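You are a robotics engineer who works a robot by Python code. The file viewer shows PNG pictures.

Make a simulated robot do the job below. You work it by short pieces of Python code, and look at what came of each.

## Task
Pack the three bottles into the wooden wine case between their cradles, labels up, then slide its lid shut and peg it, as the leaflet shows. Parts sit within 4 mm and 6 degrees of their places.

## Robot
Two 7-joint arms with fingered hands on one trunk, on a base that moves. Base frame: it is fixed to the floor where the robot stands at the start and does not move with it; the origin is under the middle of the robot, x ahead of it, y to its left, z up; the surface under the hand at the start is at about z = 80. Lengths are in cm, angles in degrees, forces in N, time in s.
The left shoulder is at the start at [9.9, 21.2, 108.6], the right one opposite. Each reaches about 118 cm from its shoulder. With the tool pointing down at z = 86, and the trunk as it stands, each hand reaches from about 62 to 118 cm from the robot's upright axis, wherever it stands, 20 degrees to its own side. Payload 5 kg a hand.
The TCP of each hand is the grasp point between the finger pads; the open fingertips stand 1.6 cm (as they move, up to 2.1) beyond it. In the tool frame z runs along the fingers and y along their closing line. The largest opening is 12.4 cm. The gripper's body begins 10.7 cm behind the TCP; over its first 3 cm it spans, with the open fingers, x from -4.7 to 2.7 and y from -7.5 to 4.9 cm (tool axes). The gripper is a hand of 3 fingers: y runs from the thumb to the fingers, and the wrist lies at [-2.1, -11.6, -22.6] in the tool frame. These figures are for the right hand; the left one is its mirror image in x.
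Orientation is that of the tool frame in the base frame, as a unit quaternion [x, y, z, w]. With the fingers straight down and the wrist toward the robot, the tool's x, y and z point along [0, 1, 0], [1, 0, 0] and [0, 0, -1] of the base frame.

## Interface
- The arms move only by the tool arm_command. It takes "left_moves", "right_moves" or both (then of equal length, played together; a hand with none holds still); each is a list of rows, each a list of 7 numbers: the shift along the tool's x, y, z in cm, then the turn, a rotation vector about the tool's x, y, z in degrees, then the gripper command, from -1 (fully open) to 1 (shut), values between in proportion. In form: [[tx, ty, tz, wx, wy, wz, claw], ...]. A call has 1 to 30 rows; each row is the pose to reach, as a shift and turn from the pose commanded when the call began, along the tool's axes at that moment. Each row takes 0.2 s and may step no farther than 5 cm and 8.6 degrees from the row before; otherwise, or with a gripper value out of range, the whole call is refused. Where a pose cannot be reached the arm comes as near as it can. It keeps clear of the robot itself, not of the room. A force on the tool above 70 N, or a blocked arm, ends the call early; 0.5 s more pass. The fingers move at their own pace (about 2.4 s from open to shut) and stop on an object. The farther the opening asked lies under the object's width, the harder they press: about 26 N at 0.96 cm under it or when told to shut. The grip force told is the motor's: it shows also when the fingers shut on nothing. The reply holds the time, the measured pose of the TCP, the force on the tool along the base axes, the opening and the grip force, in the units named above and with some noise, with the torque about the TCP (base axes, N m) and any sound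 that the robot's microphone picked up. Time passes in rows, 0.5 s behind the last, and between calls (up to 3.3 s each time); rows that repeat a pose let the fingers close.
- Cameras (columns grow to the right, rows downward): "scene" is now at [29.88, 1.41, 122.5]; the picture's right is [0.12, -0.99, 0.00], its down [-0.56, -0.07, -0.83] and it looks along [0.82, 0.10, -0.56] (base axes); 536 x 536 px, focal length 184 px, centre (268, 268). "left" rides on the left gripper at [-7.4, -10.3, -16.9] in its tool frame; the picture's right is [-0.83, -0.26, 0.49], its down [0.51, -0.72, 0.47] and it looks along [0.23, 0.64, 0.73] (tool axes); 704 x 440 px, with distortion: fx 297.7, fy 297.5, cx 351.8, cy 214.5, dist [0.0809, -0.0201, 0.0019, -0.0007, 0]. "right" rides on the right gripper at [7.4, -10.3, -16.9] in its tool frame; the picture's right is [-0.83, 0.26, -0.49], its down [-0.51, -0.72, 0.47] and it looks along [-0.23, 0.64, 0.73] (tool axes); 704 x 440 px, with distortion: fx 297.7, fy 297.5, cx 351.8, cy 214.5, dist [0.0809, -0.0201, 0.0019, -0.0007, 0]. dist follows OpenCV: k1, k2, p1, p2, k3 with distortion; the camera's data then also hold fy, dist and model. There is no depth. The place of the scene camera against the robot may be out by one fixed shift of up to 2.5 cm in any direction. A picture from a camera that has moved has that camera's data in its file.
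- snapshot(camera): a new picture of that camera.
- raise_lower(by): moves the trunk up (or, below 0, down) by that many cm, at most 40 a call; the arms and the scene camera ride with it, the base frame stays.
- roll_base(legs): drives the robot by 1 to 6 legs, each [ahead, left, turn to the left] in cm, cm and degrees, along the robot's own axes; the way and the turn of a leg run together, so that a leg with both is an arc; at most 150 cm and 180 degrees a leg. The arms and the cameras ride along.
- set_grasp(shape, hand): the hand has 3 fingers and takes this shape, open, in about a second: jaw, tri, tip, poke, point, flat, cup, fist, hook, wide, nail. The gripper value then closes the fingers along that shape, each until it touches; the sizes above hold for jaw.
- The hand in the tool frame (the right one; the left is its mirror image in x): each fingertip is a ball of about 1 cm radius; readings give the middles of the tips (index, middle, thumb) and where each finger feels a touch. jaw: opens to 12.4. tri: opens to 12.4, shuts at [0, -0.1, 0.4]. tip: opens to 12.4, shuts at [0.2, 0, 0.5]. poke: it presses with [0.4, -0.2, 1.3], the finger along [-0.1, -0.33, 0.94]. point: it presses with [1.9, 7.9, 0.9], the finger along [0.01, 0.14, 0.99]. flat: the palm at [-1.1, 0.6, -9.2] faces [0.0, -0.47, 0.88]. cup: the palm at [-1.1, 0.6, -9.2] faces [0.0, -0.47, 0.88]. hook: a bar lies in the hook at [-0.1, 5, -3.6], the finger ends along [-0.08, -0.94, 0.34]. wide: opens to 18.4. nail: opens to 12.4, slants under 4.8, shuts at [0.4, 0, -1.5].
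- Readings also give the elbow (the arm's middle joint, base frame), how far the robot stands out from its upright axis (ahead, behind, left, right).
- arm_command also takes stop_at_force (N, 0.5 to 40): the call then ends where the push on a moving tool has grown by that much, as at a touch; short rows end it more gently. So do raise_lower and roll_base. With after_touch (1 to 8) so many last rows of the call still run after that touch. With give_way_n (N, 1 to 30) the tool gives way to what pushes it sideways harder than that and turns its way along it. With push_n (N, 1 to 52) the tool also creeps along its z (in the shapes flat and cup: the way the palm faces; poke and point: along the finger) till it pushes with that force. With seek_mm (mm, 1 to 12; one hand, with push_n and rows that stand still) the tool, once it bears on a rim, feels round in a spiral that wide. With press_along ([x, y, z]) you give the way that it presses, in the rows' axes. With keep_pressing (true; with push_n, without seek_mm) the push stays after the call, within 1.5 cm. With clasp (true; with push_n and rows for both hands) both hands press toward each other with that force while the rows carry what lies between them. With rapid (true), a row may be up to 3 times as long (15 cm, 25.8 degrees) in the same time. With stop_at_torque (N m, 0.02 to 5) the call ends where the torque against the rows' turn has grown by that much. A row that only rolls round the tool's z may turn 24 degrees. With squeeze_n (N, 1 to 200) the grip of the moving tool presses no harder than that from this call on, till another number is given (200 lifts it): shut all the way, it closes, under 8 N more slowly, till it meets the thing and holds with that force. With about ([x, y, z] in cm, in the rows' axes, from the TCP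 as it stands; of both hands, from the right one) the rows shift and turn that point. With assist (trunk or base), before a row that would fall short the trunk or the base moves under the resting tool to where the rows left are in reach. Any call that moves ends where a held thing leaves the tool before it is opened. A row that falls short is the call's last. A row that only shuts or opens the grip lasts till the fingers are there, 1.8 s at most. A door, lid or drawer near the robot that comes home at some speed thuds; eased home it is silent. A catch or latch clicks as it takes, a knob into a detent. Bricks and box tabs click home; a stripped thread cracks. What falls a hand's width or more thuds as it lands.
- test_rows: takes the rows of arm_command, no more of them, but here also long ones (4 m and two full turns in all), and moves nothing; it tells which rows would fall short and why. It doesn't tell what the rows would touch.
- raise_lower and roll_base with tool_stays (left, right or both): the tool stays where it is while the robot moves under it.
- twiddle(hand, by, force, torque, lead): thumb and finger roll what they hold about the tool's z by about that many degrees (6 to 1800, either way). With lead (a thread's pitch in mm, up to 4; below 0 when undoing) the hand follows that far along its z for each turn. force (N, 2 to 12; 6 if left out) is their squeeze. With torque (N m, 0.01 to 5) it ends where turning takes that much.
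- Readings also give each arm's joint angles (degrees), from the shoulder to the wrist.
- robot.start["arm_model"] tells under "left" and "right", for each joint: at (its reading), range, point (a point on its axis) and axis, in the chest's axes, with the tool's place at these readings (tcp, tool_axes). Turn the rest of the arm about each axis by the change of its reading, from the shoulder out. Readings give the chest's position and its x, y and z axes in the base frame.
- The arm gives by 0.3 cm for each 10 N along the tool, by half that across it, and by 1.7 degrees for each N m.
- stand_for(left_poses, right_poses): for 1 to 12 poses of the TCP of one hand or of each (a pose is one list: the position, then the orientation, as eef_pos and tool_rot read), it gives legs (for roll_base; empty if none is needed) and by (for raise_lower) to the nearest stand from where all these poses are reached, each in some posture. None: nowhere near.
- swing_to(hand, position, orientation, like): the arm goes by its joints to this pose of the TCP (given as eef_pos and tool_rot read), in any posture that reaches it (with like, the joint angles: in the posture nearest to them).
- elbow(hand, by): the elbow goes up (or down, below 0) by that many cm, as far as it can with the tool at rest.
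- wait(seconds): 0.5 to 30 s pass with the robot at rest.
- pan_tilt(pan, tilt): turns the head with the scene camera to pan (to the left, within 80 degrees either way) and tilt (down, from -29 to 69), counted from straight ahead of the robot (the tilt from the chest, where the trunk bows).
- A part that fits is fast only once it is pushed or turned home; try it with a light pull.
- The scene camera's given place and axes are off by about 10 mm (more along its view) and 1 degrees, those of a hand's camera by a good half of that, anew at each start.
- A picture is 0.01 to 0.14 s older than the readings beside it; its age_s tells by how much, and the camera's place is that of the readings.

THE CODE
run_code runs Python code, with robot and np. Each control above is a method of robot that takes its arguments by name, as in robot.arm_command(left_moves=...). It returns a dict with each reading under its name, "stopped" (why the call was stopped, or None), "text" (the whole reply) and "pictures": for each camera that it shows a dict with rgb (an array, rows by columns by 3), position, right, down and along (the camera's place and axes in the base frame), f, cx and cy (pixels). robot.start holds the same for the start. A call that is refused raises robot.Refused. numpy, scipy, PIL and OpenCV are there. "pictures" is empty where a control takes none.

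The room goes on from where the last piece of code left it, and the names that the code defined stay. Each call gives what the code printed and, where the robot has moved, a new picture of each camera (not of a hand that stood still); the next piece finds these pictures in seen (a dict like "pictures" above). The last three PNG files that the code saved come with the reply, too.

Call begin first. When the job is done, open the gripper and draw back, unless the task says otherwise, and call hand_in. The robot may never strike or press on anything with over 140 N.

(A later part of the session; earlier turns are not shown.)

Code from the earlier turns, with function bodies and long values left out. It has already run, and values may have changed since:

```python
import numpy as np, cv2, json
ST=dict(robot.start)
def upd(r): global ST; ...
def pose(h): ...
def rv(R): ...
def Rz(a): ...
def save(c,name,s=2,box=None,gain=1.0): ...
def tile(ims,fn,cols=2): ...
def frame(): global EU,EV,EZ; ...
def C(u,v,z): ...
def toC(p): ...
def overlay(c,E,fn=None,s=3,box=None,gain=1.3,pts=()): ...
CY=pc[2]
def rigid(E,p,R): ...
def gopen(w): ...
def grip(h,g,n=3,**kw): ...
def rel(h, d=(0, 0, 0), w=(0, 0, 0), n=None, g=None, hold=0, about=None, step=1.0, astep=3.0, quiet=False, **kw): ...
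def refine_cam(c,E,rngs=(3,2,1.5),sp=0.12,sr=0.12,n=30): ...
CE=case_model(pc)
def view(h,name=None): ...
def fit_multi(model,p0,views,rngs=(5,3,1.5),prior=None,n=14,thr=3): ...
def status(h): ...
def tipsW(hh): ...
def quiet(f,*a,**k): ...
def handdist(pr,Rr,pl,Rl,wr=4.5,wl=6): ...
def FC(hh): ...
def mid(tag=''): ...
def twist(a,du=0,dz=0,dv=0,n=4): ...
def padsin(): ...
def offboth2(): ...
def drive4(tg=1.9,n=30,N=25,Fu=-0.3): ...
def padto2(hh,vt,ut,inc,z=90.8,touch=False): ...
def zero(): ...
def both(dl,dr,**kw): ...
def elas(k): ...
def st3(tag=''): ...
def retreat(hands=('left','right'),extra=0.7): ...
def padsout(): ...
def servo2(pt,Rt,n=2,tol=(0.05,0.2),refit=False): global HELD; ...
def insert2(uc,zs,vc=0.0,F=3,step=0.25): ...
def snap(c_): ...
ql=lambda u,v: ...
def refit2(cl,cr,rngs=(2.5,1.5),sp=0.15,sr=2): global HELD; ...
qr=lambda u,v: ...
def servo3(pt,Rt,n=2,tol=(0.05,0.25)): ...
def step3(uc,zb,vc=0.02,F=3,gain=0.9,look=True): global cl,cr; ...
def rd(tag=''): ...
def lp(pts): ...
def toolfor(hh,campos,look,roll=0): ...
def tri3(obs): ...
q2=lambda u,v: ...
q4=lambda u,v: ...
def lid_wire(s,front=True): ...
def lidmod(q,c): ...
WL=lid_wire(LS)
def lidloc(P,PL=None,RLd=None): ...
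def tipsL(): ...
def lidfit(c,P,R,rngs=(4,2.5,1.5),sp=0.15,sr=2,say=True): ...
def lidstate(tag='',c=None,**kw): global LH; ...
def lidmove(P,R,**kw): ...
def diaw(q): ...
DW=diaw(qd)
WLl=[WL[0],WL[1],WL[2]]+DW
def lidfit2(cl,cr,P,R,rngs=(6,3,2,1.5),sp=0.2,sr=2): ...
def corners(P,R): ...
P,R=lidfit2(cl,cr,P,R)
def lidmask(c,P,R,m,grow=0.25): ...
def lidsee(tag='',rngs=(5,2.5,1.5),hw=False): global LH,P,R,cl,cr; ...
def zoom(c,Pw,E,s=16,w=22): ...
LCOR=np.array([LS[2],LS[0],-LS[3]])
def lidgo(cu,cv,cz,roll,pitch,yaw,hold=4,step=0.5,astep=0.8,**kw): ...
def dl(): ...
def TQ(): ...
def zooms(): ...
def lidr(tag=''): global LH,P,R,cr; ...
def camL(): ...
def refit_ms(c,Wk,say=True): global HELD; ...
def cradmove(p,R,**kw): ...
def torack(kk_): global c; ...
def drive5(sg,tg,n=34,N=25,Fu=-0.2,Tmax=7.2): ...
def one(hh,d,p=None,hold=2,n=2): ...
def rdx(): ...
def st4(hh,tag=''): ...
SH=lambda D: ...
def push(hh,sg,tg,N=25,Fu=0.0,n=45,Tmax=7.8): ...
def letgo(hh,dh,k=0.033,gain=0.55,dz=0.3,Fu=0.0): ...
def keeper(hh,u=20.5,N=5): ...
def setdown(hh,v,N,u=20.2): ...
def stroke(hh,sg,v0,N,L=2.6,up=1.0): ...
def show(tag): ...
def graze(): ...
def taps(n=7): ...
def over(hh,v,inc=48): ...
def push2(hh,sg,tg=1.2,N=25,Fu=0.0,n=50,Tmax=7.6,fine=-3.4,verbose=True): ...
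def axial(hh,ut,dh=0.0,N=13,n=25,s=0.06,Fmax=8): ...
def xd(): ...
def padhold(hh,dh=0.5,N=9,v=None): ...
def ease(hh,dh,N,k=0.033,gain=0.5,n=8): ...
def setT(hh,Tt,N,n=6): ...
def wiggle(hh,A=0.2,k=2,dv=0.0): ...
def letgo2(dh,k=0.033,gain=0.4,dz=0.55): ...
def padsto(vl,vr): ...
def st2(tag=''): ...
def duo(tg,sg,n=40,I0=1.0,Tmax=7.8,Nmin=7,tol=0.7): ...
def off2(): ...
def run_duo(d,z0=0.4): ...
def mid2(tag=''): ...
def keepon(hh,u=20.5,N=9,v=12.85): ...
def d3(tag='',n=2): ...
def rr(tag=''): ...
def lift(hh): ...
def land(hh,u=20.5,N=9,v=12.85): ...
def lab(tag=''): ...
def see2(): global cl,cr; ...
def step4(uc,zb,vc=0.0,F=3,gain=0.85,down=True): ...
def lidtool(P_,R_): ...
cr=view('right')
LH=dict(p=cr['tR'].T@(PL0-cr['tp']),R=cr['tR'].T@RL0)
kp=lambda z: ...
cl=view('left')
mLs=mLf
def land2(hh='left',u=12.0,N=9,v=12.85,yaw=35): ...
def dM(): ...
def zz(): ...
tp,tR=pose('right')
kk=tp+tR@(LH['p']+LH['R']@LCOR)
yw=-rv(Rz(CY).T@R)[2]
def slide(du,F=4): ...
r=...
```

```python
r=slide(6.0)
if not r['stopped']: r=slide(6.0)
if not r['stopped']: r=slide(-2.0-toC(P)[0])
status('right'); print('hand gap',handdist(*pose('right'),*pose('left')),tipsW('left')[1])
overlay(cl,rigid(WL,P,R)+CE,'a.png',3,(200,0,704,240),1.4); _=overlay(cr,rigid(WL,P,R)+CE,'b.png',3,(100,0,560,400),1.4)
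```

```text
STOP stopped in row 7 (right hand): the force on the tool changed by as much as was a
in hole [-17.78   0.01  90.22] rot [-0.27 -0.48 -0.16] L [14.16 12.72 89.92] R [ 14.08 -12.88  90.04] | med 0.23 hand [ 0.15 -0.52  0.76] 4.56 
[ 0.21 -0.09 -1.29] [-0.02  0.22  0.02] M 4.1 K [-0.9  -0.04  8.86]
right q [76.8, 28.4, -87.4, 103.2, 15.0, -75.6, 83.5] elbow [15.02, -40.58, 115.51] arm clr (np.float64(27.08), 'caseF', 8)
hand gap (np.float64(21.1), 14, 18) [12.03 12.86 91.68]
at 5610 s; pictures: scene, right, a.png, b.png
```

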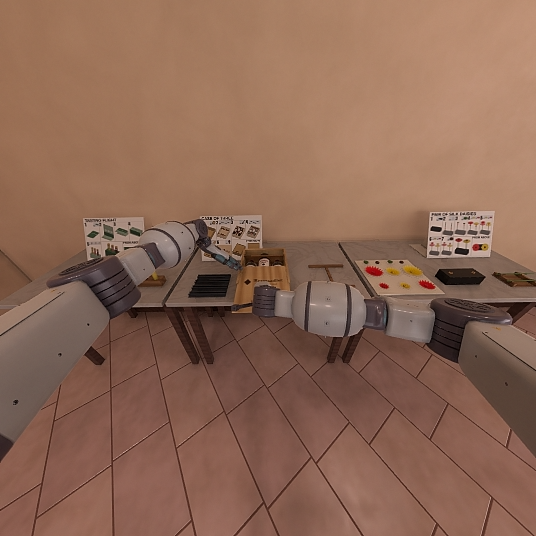

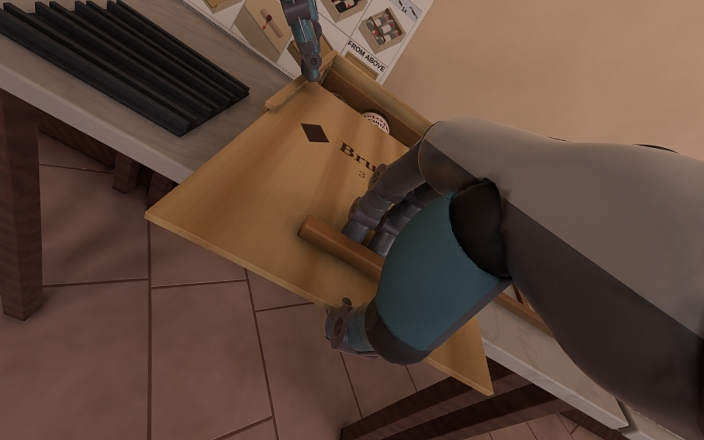

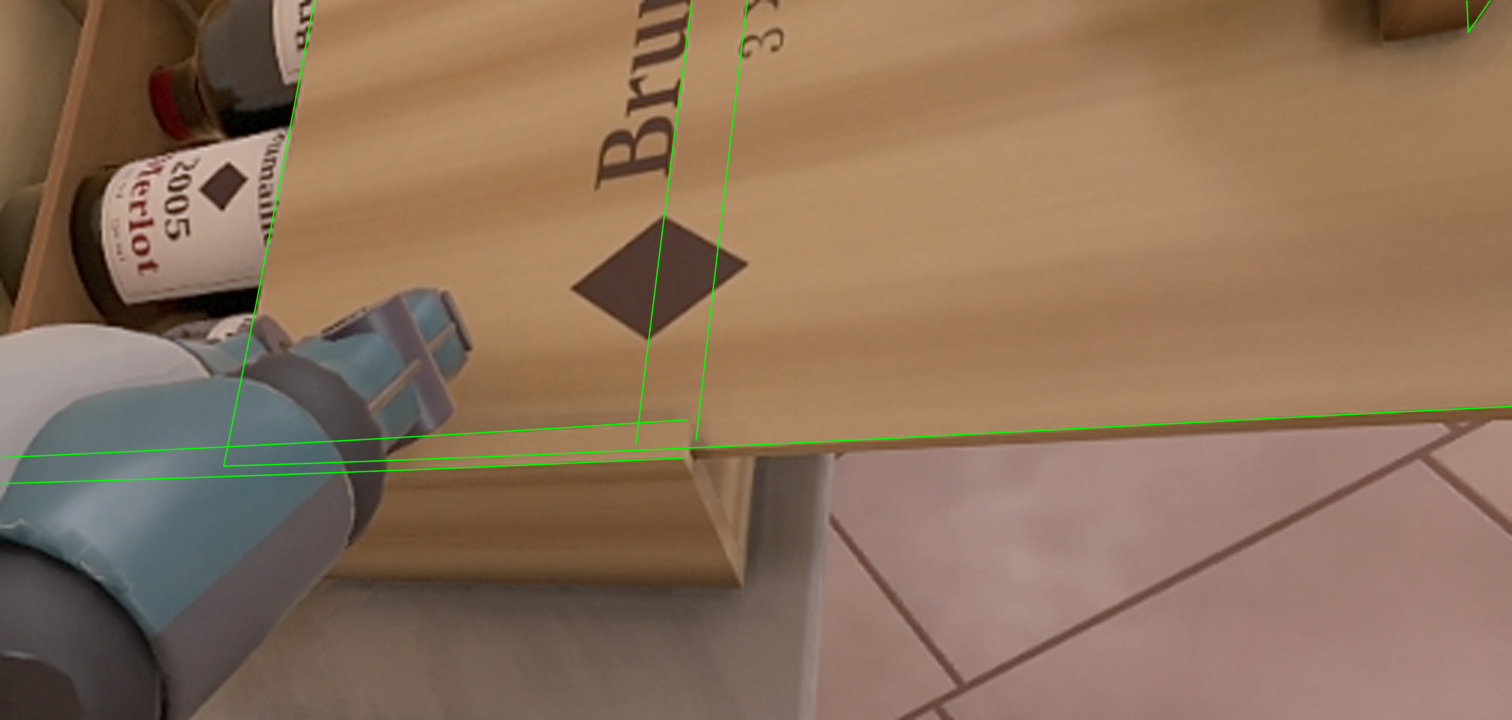

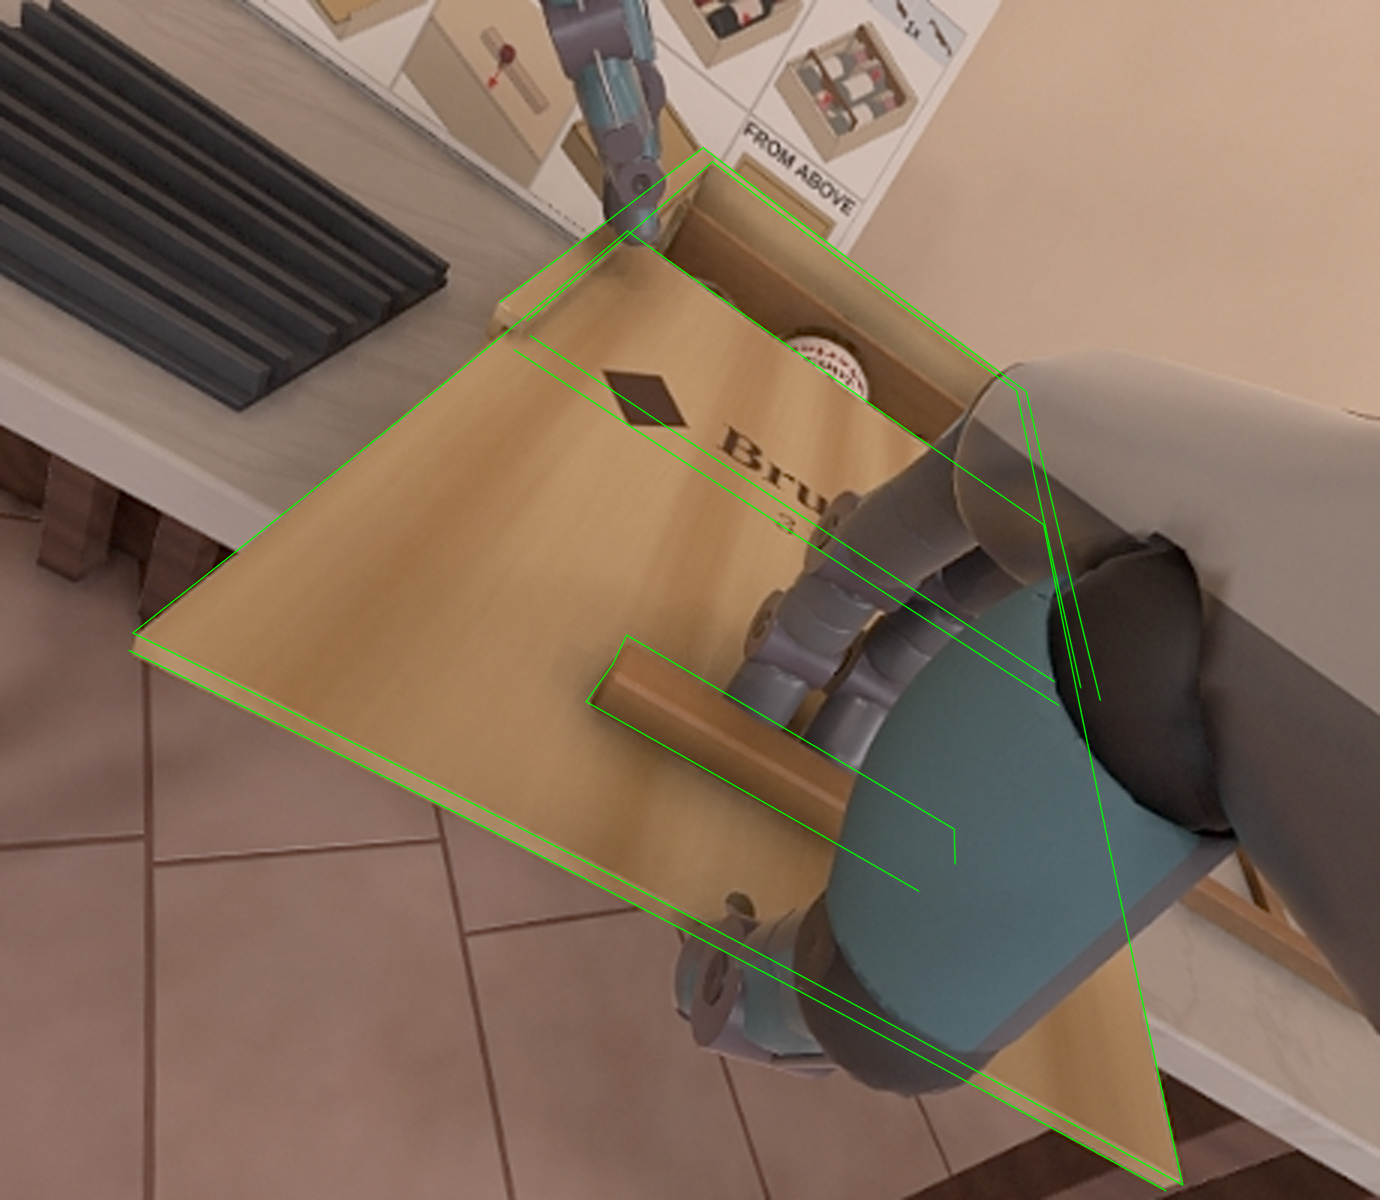

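```python
def tipsC(): return np.round(tipsW('right'),2).tolist()
print(tipsC())
r=grip('right',gopen(5.7),4); print(r['right_opening'],r.get('right_touch'),FC('right'),tipsC())
p,Rt=pose('right'); th_=p+Rt@np.array(ST['right_fingertips'][2])
r=rel('right',(90.12-th_[2])*EZ,-4*EV,about=th_,n=3,hold=3,quiet=True); print(r.get('right_touch'),FC('right'),tipsC())
def lidcase(tag='',u0=None):
    # lid pose from the left camera alone (lid lies in the grooves)
    global cl,P,R
    u0=toC(P)[0] if u0 is None else u0
    cl=view('left'); cl['mask']=mLs
    E=[e for e in CE if not(abs(toC(e[0])[0])<1.5 and abs(toC(e[1])[0])<1.5)]
    cl=quiet(refine_cam,cl,E,rngs=(2.5,1.5),sp=0.05,sr=0.05); cl['mask']=mLs
    q=quiet(fit_multi,lambda q,c_:rigid(DW+[WL[2],WL[3],WL[0]],C(q[0],q[1],90.33),Rz(CY)),[u0,0],[cl],rngs=(8,4,2),prior=[.5,.1],n=10,thr=3)
    P,R=C(q[0],q[1],90.33),Rz(CY); print(tag,'hole u %.2f v %.2f'%tuple(q[:2]),FC('right'),'K',FC('left'),'thumb',tipsC()[2])
lidcase('loose')
def shove(du,F=4,step=0.5):
    t_=tipsW('right')[2]
    r=rel('right',du*EU-0.6*t_[1]*EV+0.6*(90.12-t_[2])*EZ,step=step,hold=3,stop_at_force=F,quiet=True)
    if r['stopped']: print('STOP',r['stopped'][:80]); upd(robot.wait(seconds=0.5))
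    lidcase('push',max(toC(P)[0],tipsW('right')[2][0]+1.65)); return r
r=shove(3.0)
overlay(cl,rigid(WL+DW,P,R)+CE,'a.png',3,(200,0,704,240),1.4); cr=view('right'); _=overlay(cr,rigid(WL,P,R)+CE,'b.png',3,(100,0,560,400),1.4)
```

```text
[[-12.51, 1.16, 91.32], [-12.33, -1.22, 91.36], [-19.08, -0.07, 90.06]]
5.69 None [-0.24 -0.25  0.15] [[-11.96, 1.3, 91.54], [-11.9, -1.28, 91.51], [-19.61, -0.16, 89.93]]
None [ 0.11 -0.1   0.41] [[-12.05, 1.17, 92.23], [-11.99, -1.41, 92.2], [-19.43, -0.28, 90.06]]
loose hole u -17.74 v -0.07 [ 0.11 -0.1   0.41] K [-0.42  0.26  8.79] thumb [-19.43, -0.28, 90.06]
push hole u -14.67 v -0.04 [-0.5  -0.14 -0.29] K [-0.01 -0.29  8.84] thumb [-16.38, -0.1, 90.28]
at 5616 s; pictures: scene, right, a.png, b.png
```

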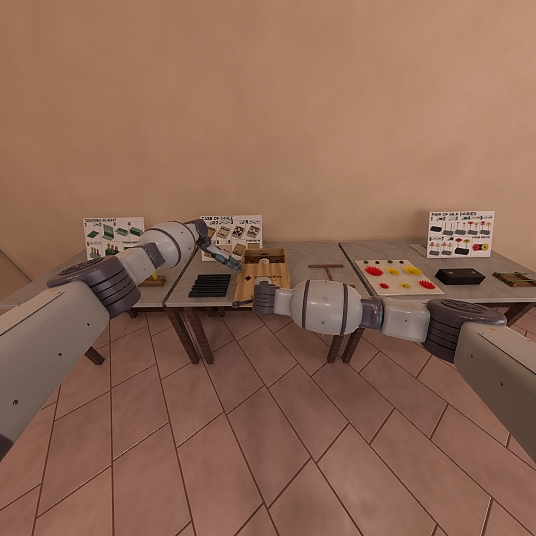

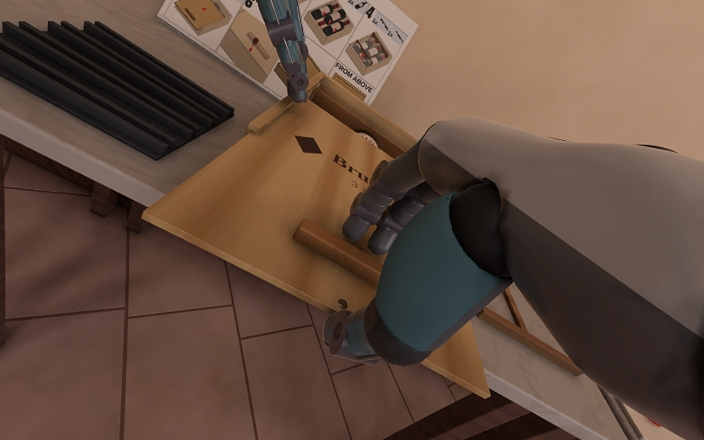

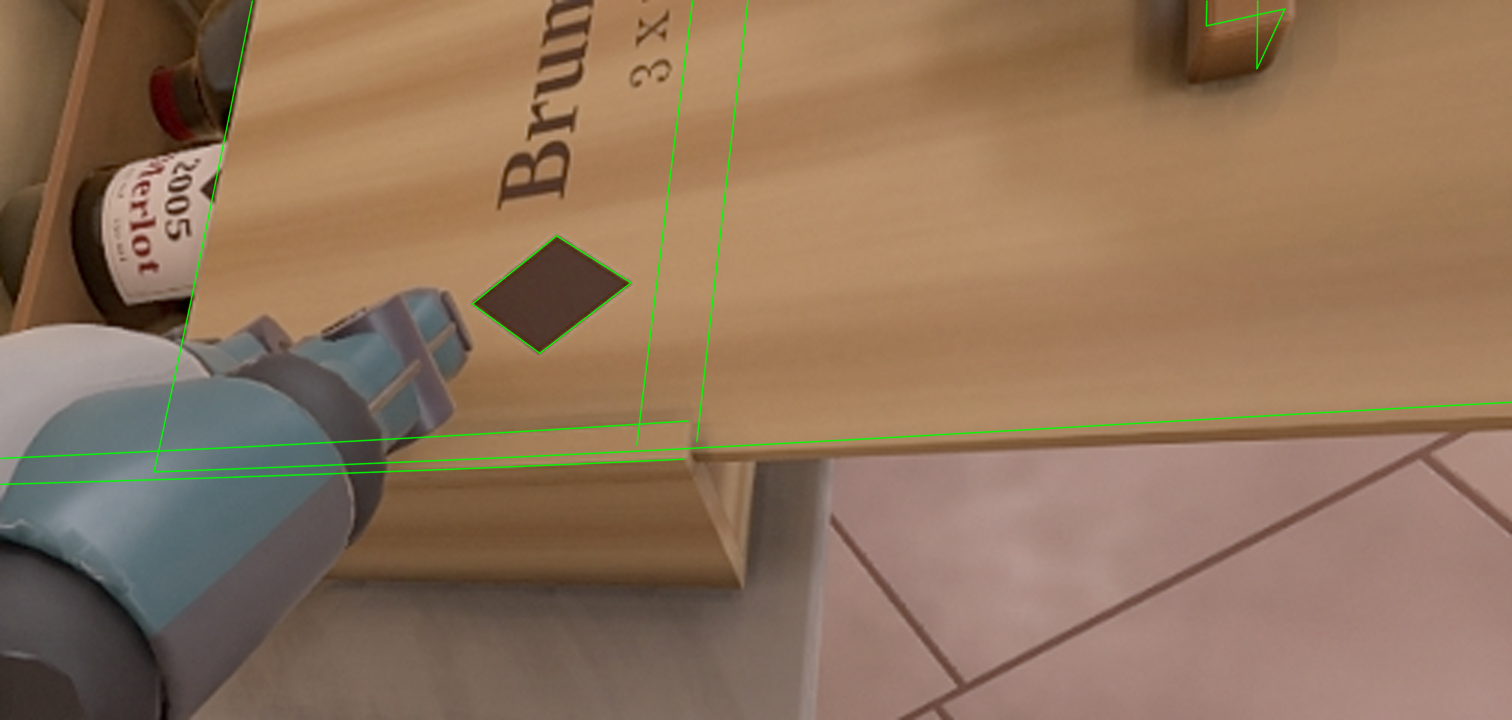

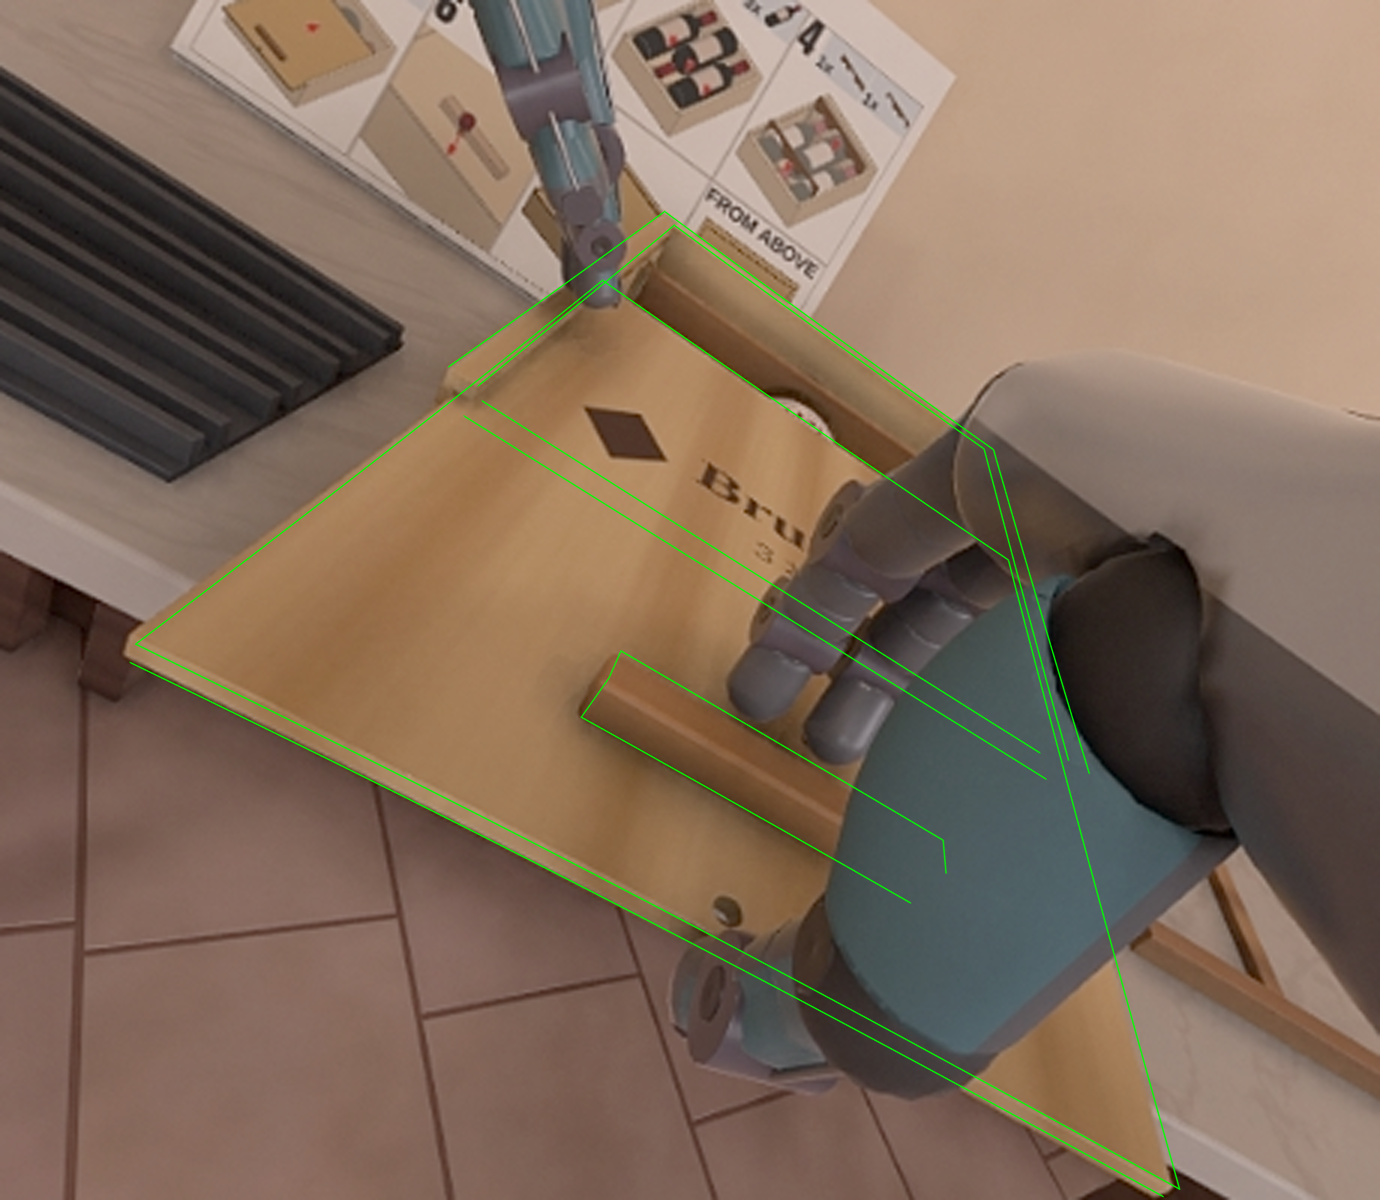

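```python
for du in (4.0,4.0,3.0):
    r=shove(du)
    if r['stopped']: break
if not r['stopped']: r=shove(-1.0-toC(P)[0],step=0.35)
print('hand gap',handdist(*pose('right'),*pose('left')),tipsW('left')[1])
overlay(cl,rigid(WL+DW,P,R)+CE,'a.png',3,(100,0,604,240),1.4); cr=view('right'); _=overlay(cr,rigid(WL,P,R)+CE,'b.png',3,(100,0,560,420),1.4)
```

```text
push hole u -10.58 v -0.03 [-0.96  0.    0.02] K [ 0.08 -0.58  9.36] thumb [-12.2, 0.08, 89.91]
push hole u -6.95 v 0.12 [-0.8   0.02 -0.14] K [-0.71  0.74  9.82] thumb [-8.53, -0.16, 90.04]
push hole u -3.93 v 0.12 [-0.93  0.12  0.02] K [0.04 0.02 9.68] thumb [-5.51, -0.15, 90.23]
push hole u -1.05 v 0.00 [-0.88  0.44  0.3 ] K [ 0.38 -0.15  9.52] thumb [-2.56, 0.05, 90.08]
hand gap (np.float64(12.9), 14, 14) [11.99 13.01 91.79]
at 5628 s; pictures: scene, right, a.png, b.png
```

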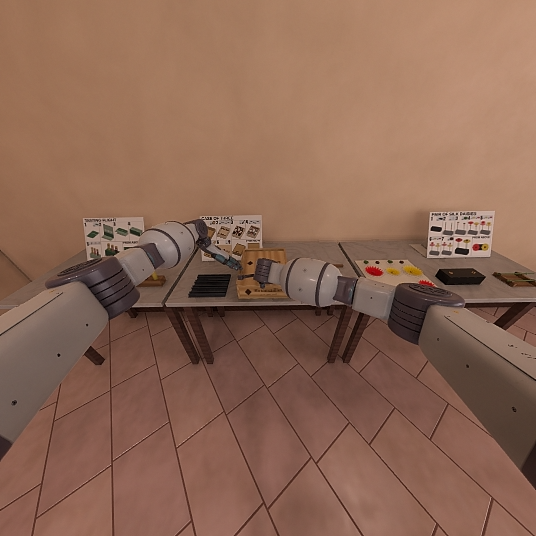

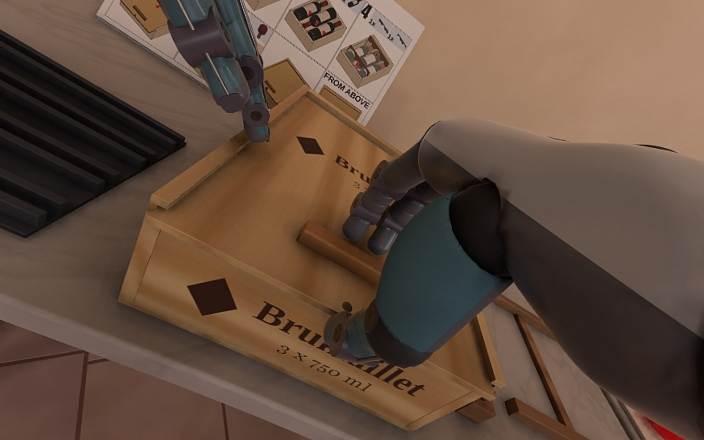

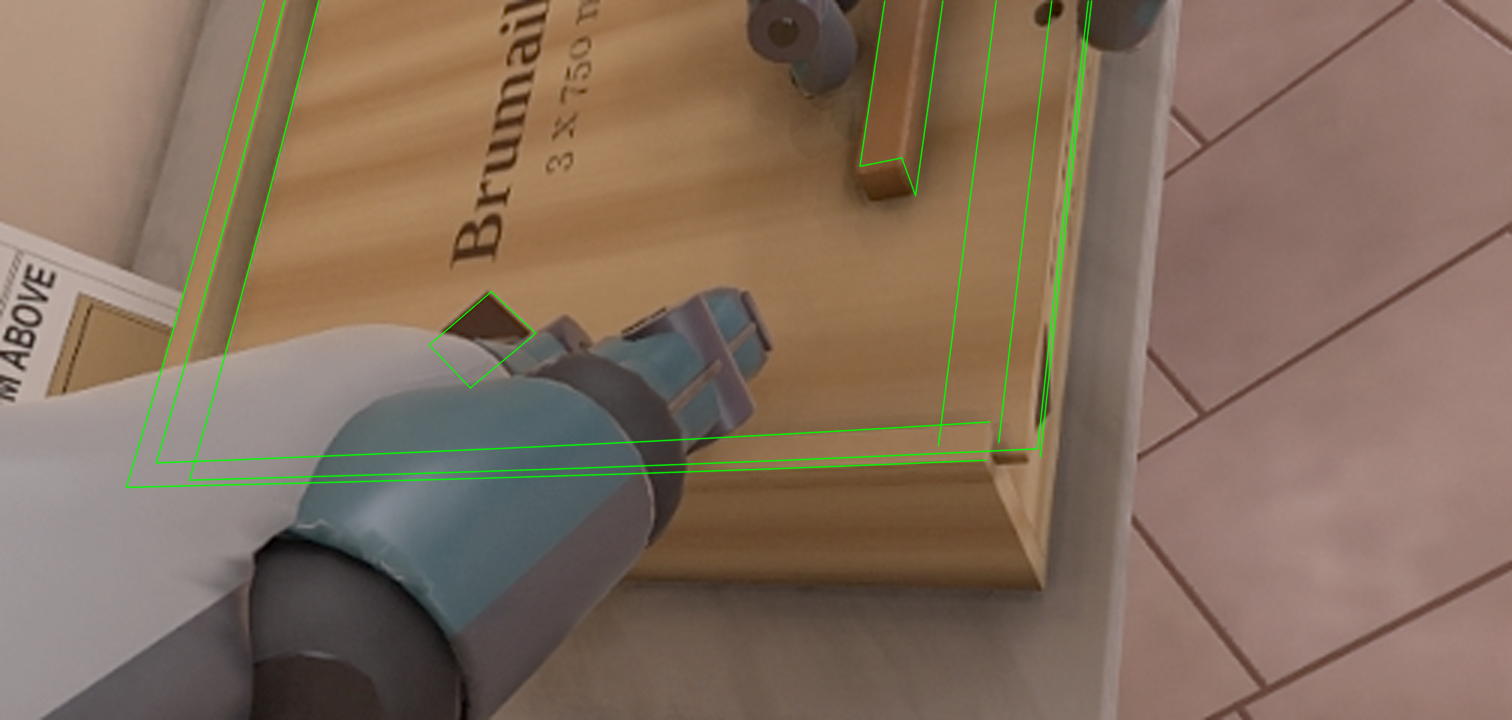

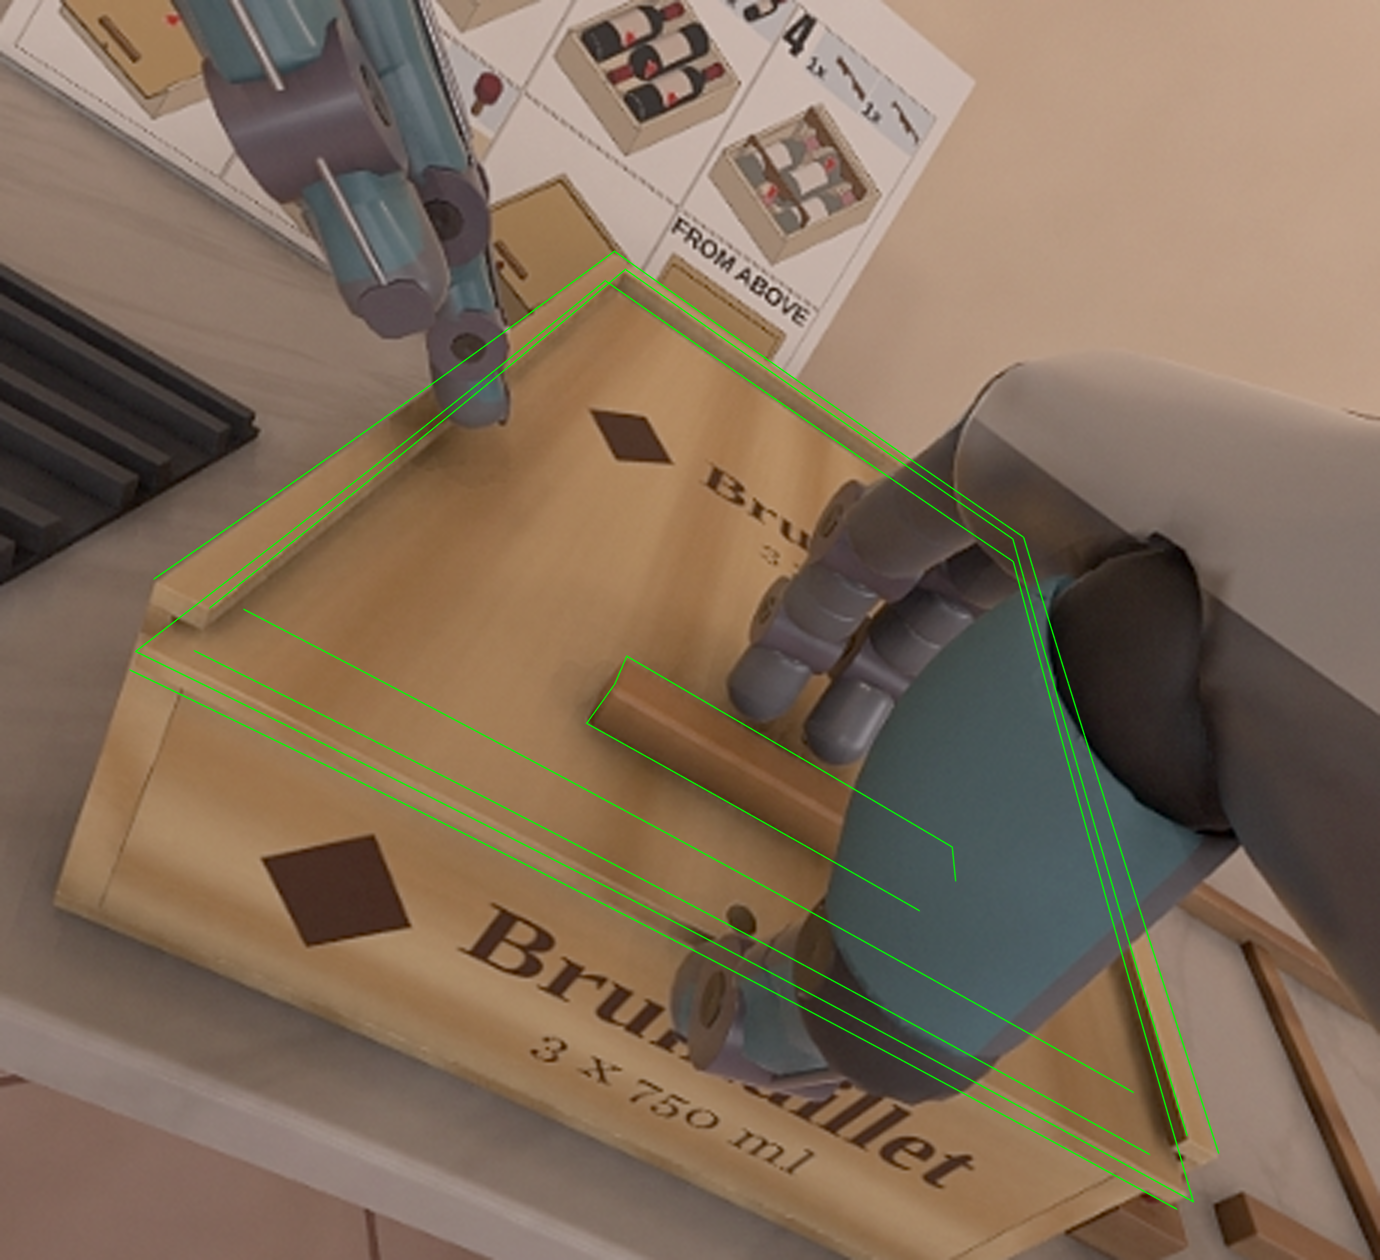

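```python
r=rel('right',0.4*EU+0.1*EZ,n=3,hold=3,quiet=True); print(FC('right'),tipsC()[2])
for i in range(8):
    r=rel('right',0.12*EU,n=1,hold=4,quiet=True); F=FC('right'); print(F,tipsC()[2],r.get('right_touch'),r.get('sound'))
    if F[0]<-2.8: break
lidcase('home',0.0)
r=rel('right',-0.6*EU,n=2,hold=1,quiet=True)
r=rel('right',6*EZ-1*EU,step=1.2,hold=4,quiet=True)
lidcase('after',0.0); cr=view('right')
overlay(cl,rigid(WL+DW,P,R)+CE,'a.png',3,(100,0,604,240),1.4); save(cr,'b.png',3,(100,100,560,440),1.4)
_=tile([zoom(cl,C(0,0,90.3),[],16,16),zoom(cl,C(-0.8,12.6,90),[],16,16),zoom(cr,C(0,0,90.3),[],16,16)],'c.png',3)
```

```text
[-0.66 -0.1   0.03] [-2.28, 0.07, 90.18]
[-0.94 -0.12 -0.1 ] [-2.01, 0.11, 90.24] [None, None, [-0.06, -3.03, 0.69]] None
[-0.68 -0.15 -0.21] [-2.0, 0.14, 90.28] [None, None, [-0.02, -2.96, 0.58]] None
[-0.72  0.23 -0.15] [-1.81, 0.08, 90.34] [None, None, [-0.02, -3.04, 0.63]] None
[-0.7  -0.06 -0.38] [-1.75, 0.14, 90.17] [None, None, [-0.08, -3.07, 0.62]] None
[-1.01 -0.04 -0.03] [-1.69, 0.09, 90.29] [None, None, [0.0, -2.97, 0.72]] None
[-1.83 -0.11  0.04] [-1.65, 0.22, 90.33] [None, None, [0.01, -3.07, 0.71]] None
[-2.82 -0.12  0.21] [-1.6, 0.2, 90.37] [None, None, [-0.01, -3.18, 0.73]] None
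home hole u -0.07 v -0.00 [-2.82 -0.12  0.21] K [ 0.04 -0.16  9.29] thumb [-1.6, 0.2, 90.37]
after hole u -0.07 v -0.00 [-0.27  0.06 -0.15] K [-0.48 -0.07  8.94] thumb [-3.03, 0.06, 96.26]
at 5642 s; pictures: scene, right, a.png, b.png, c.png
```

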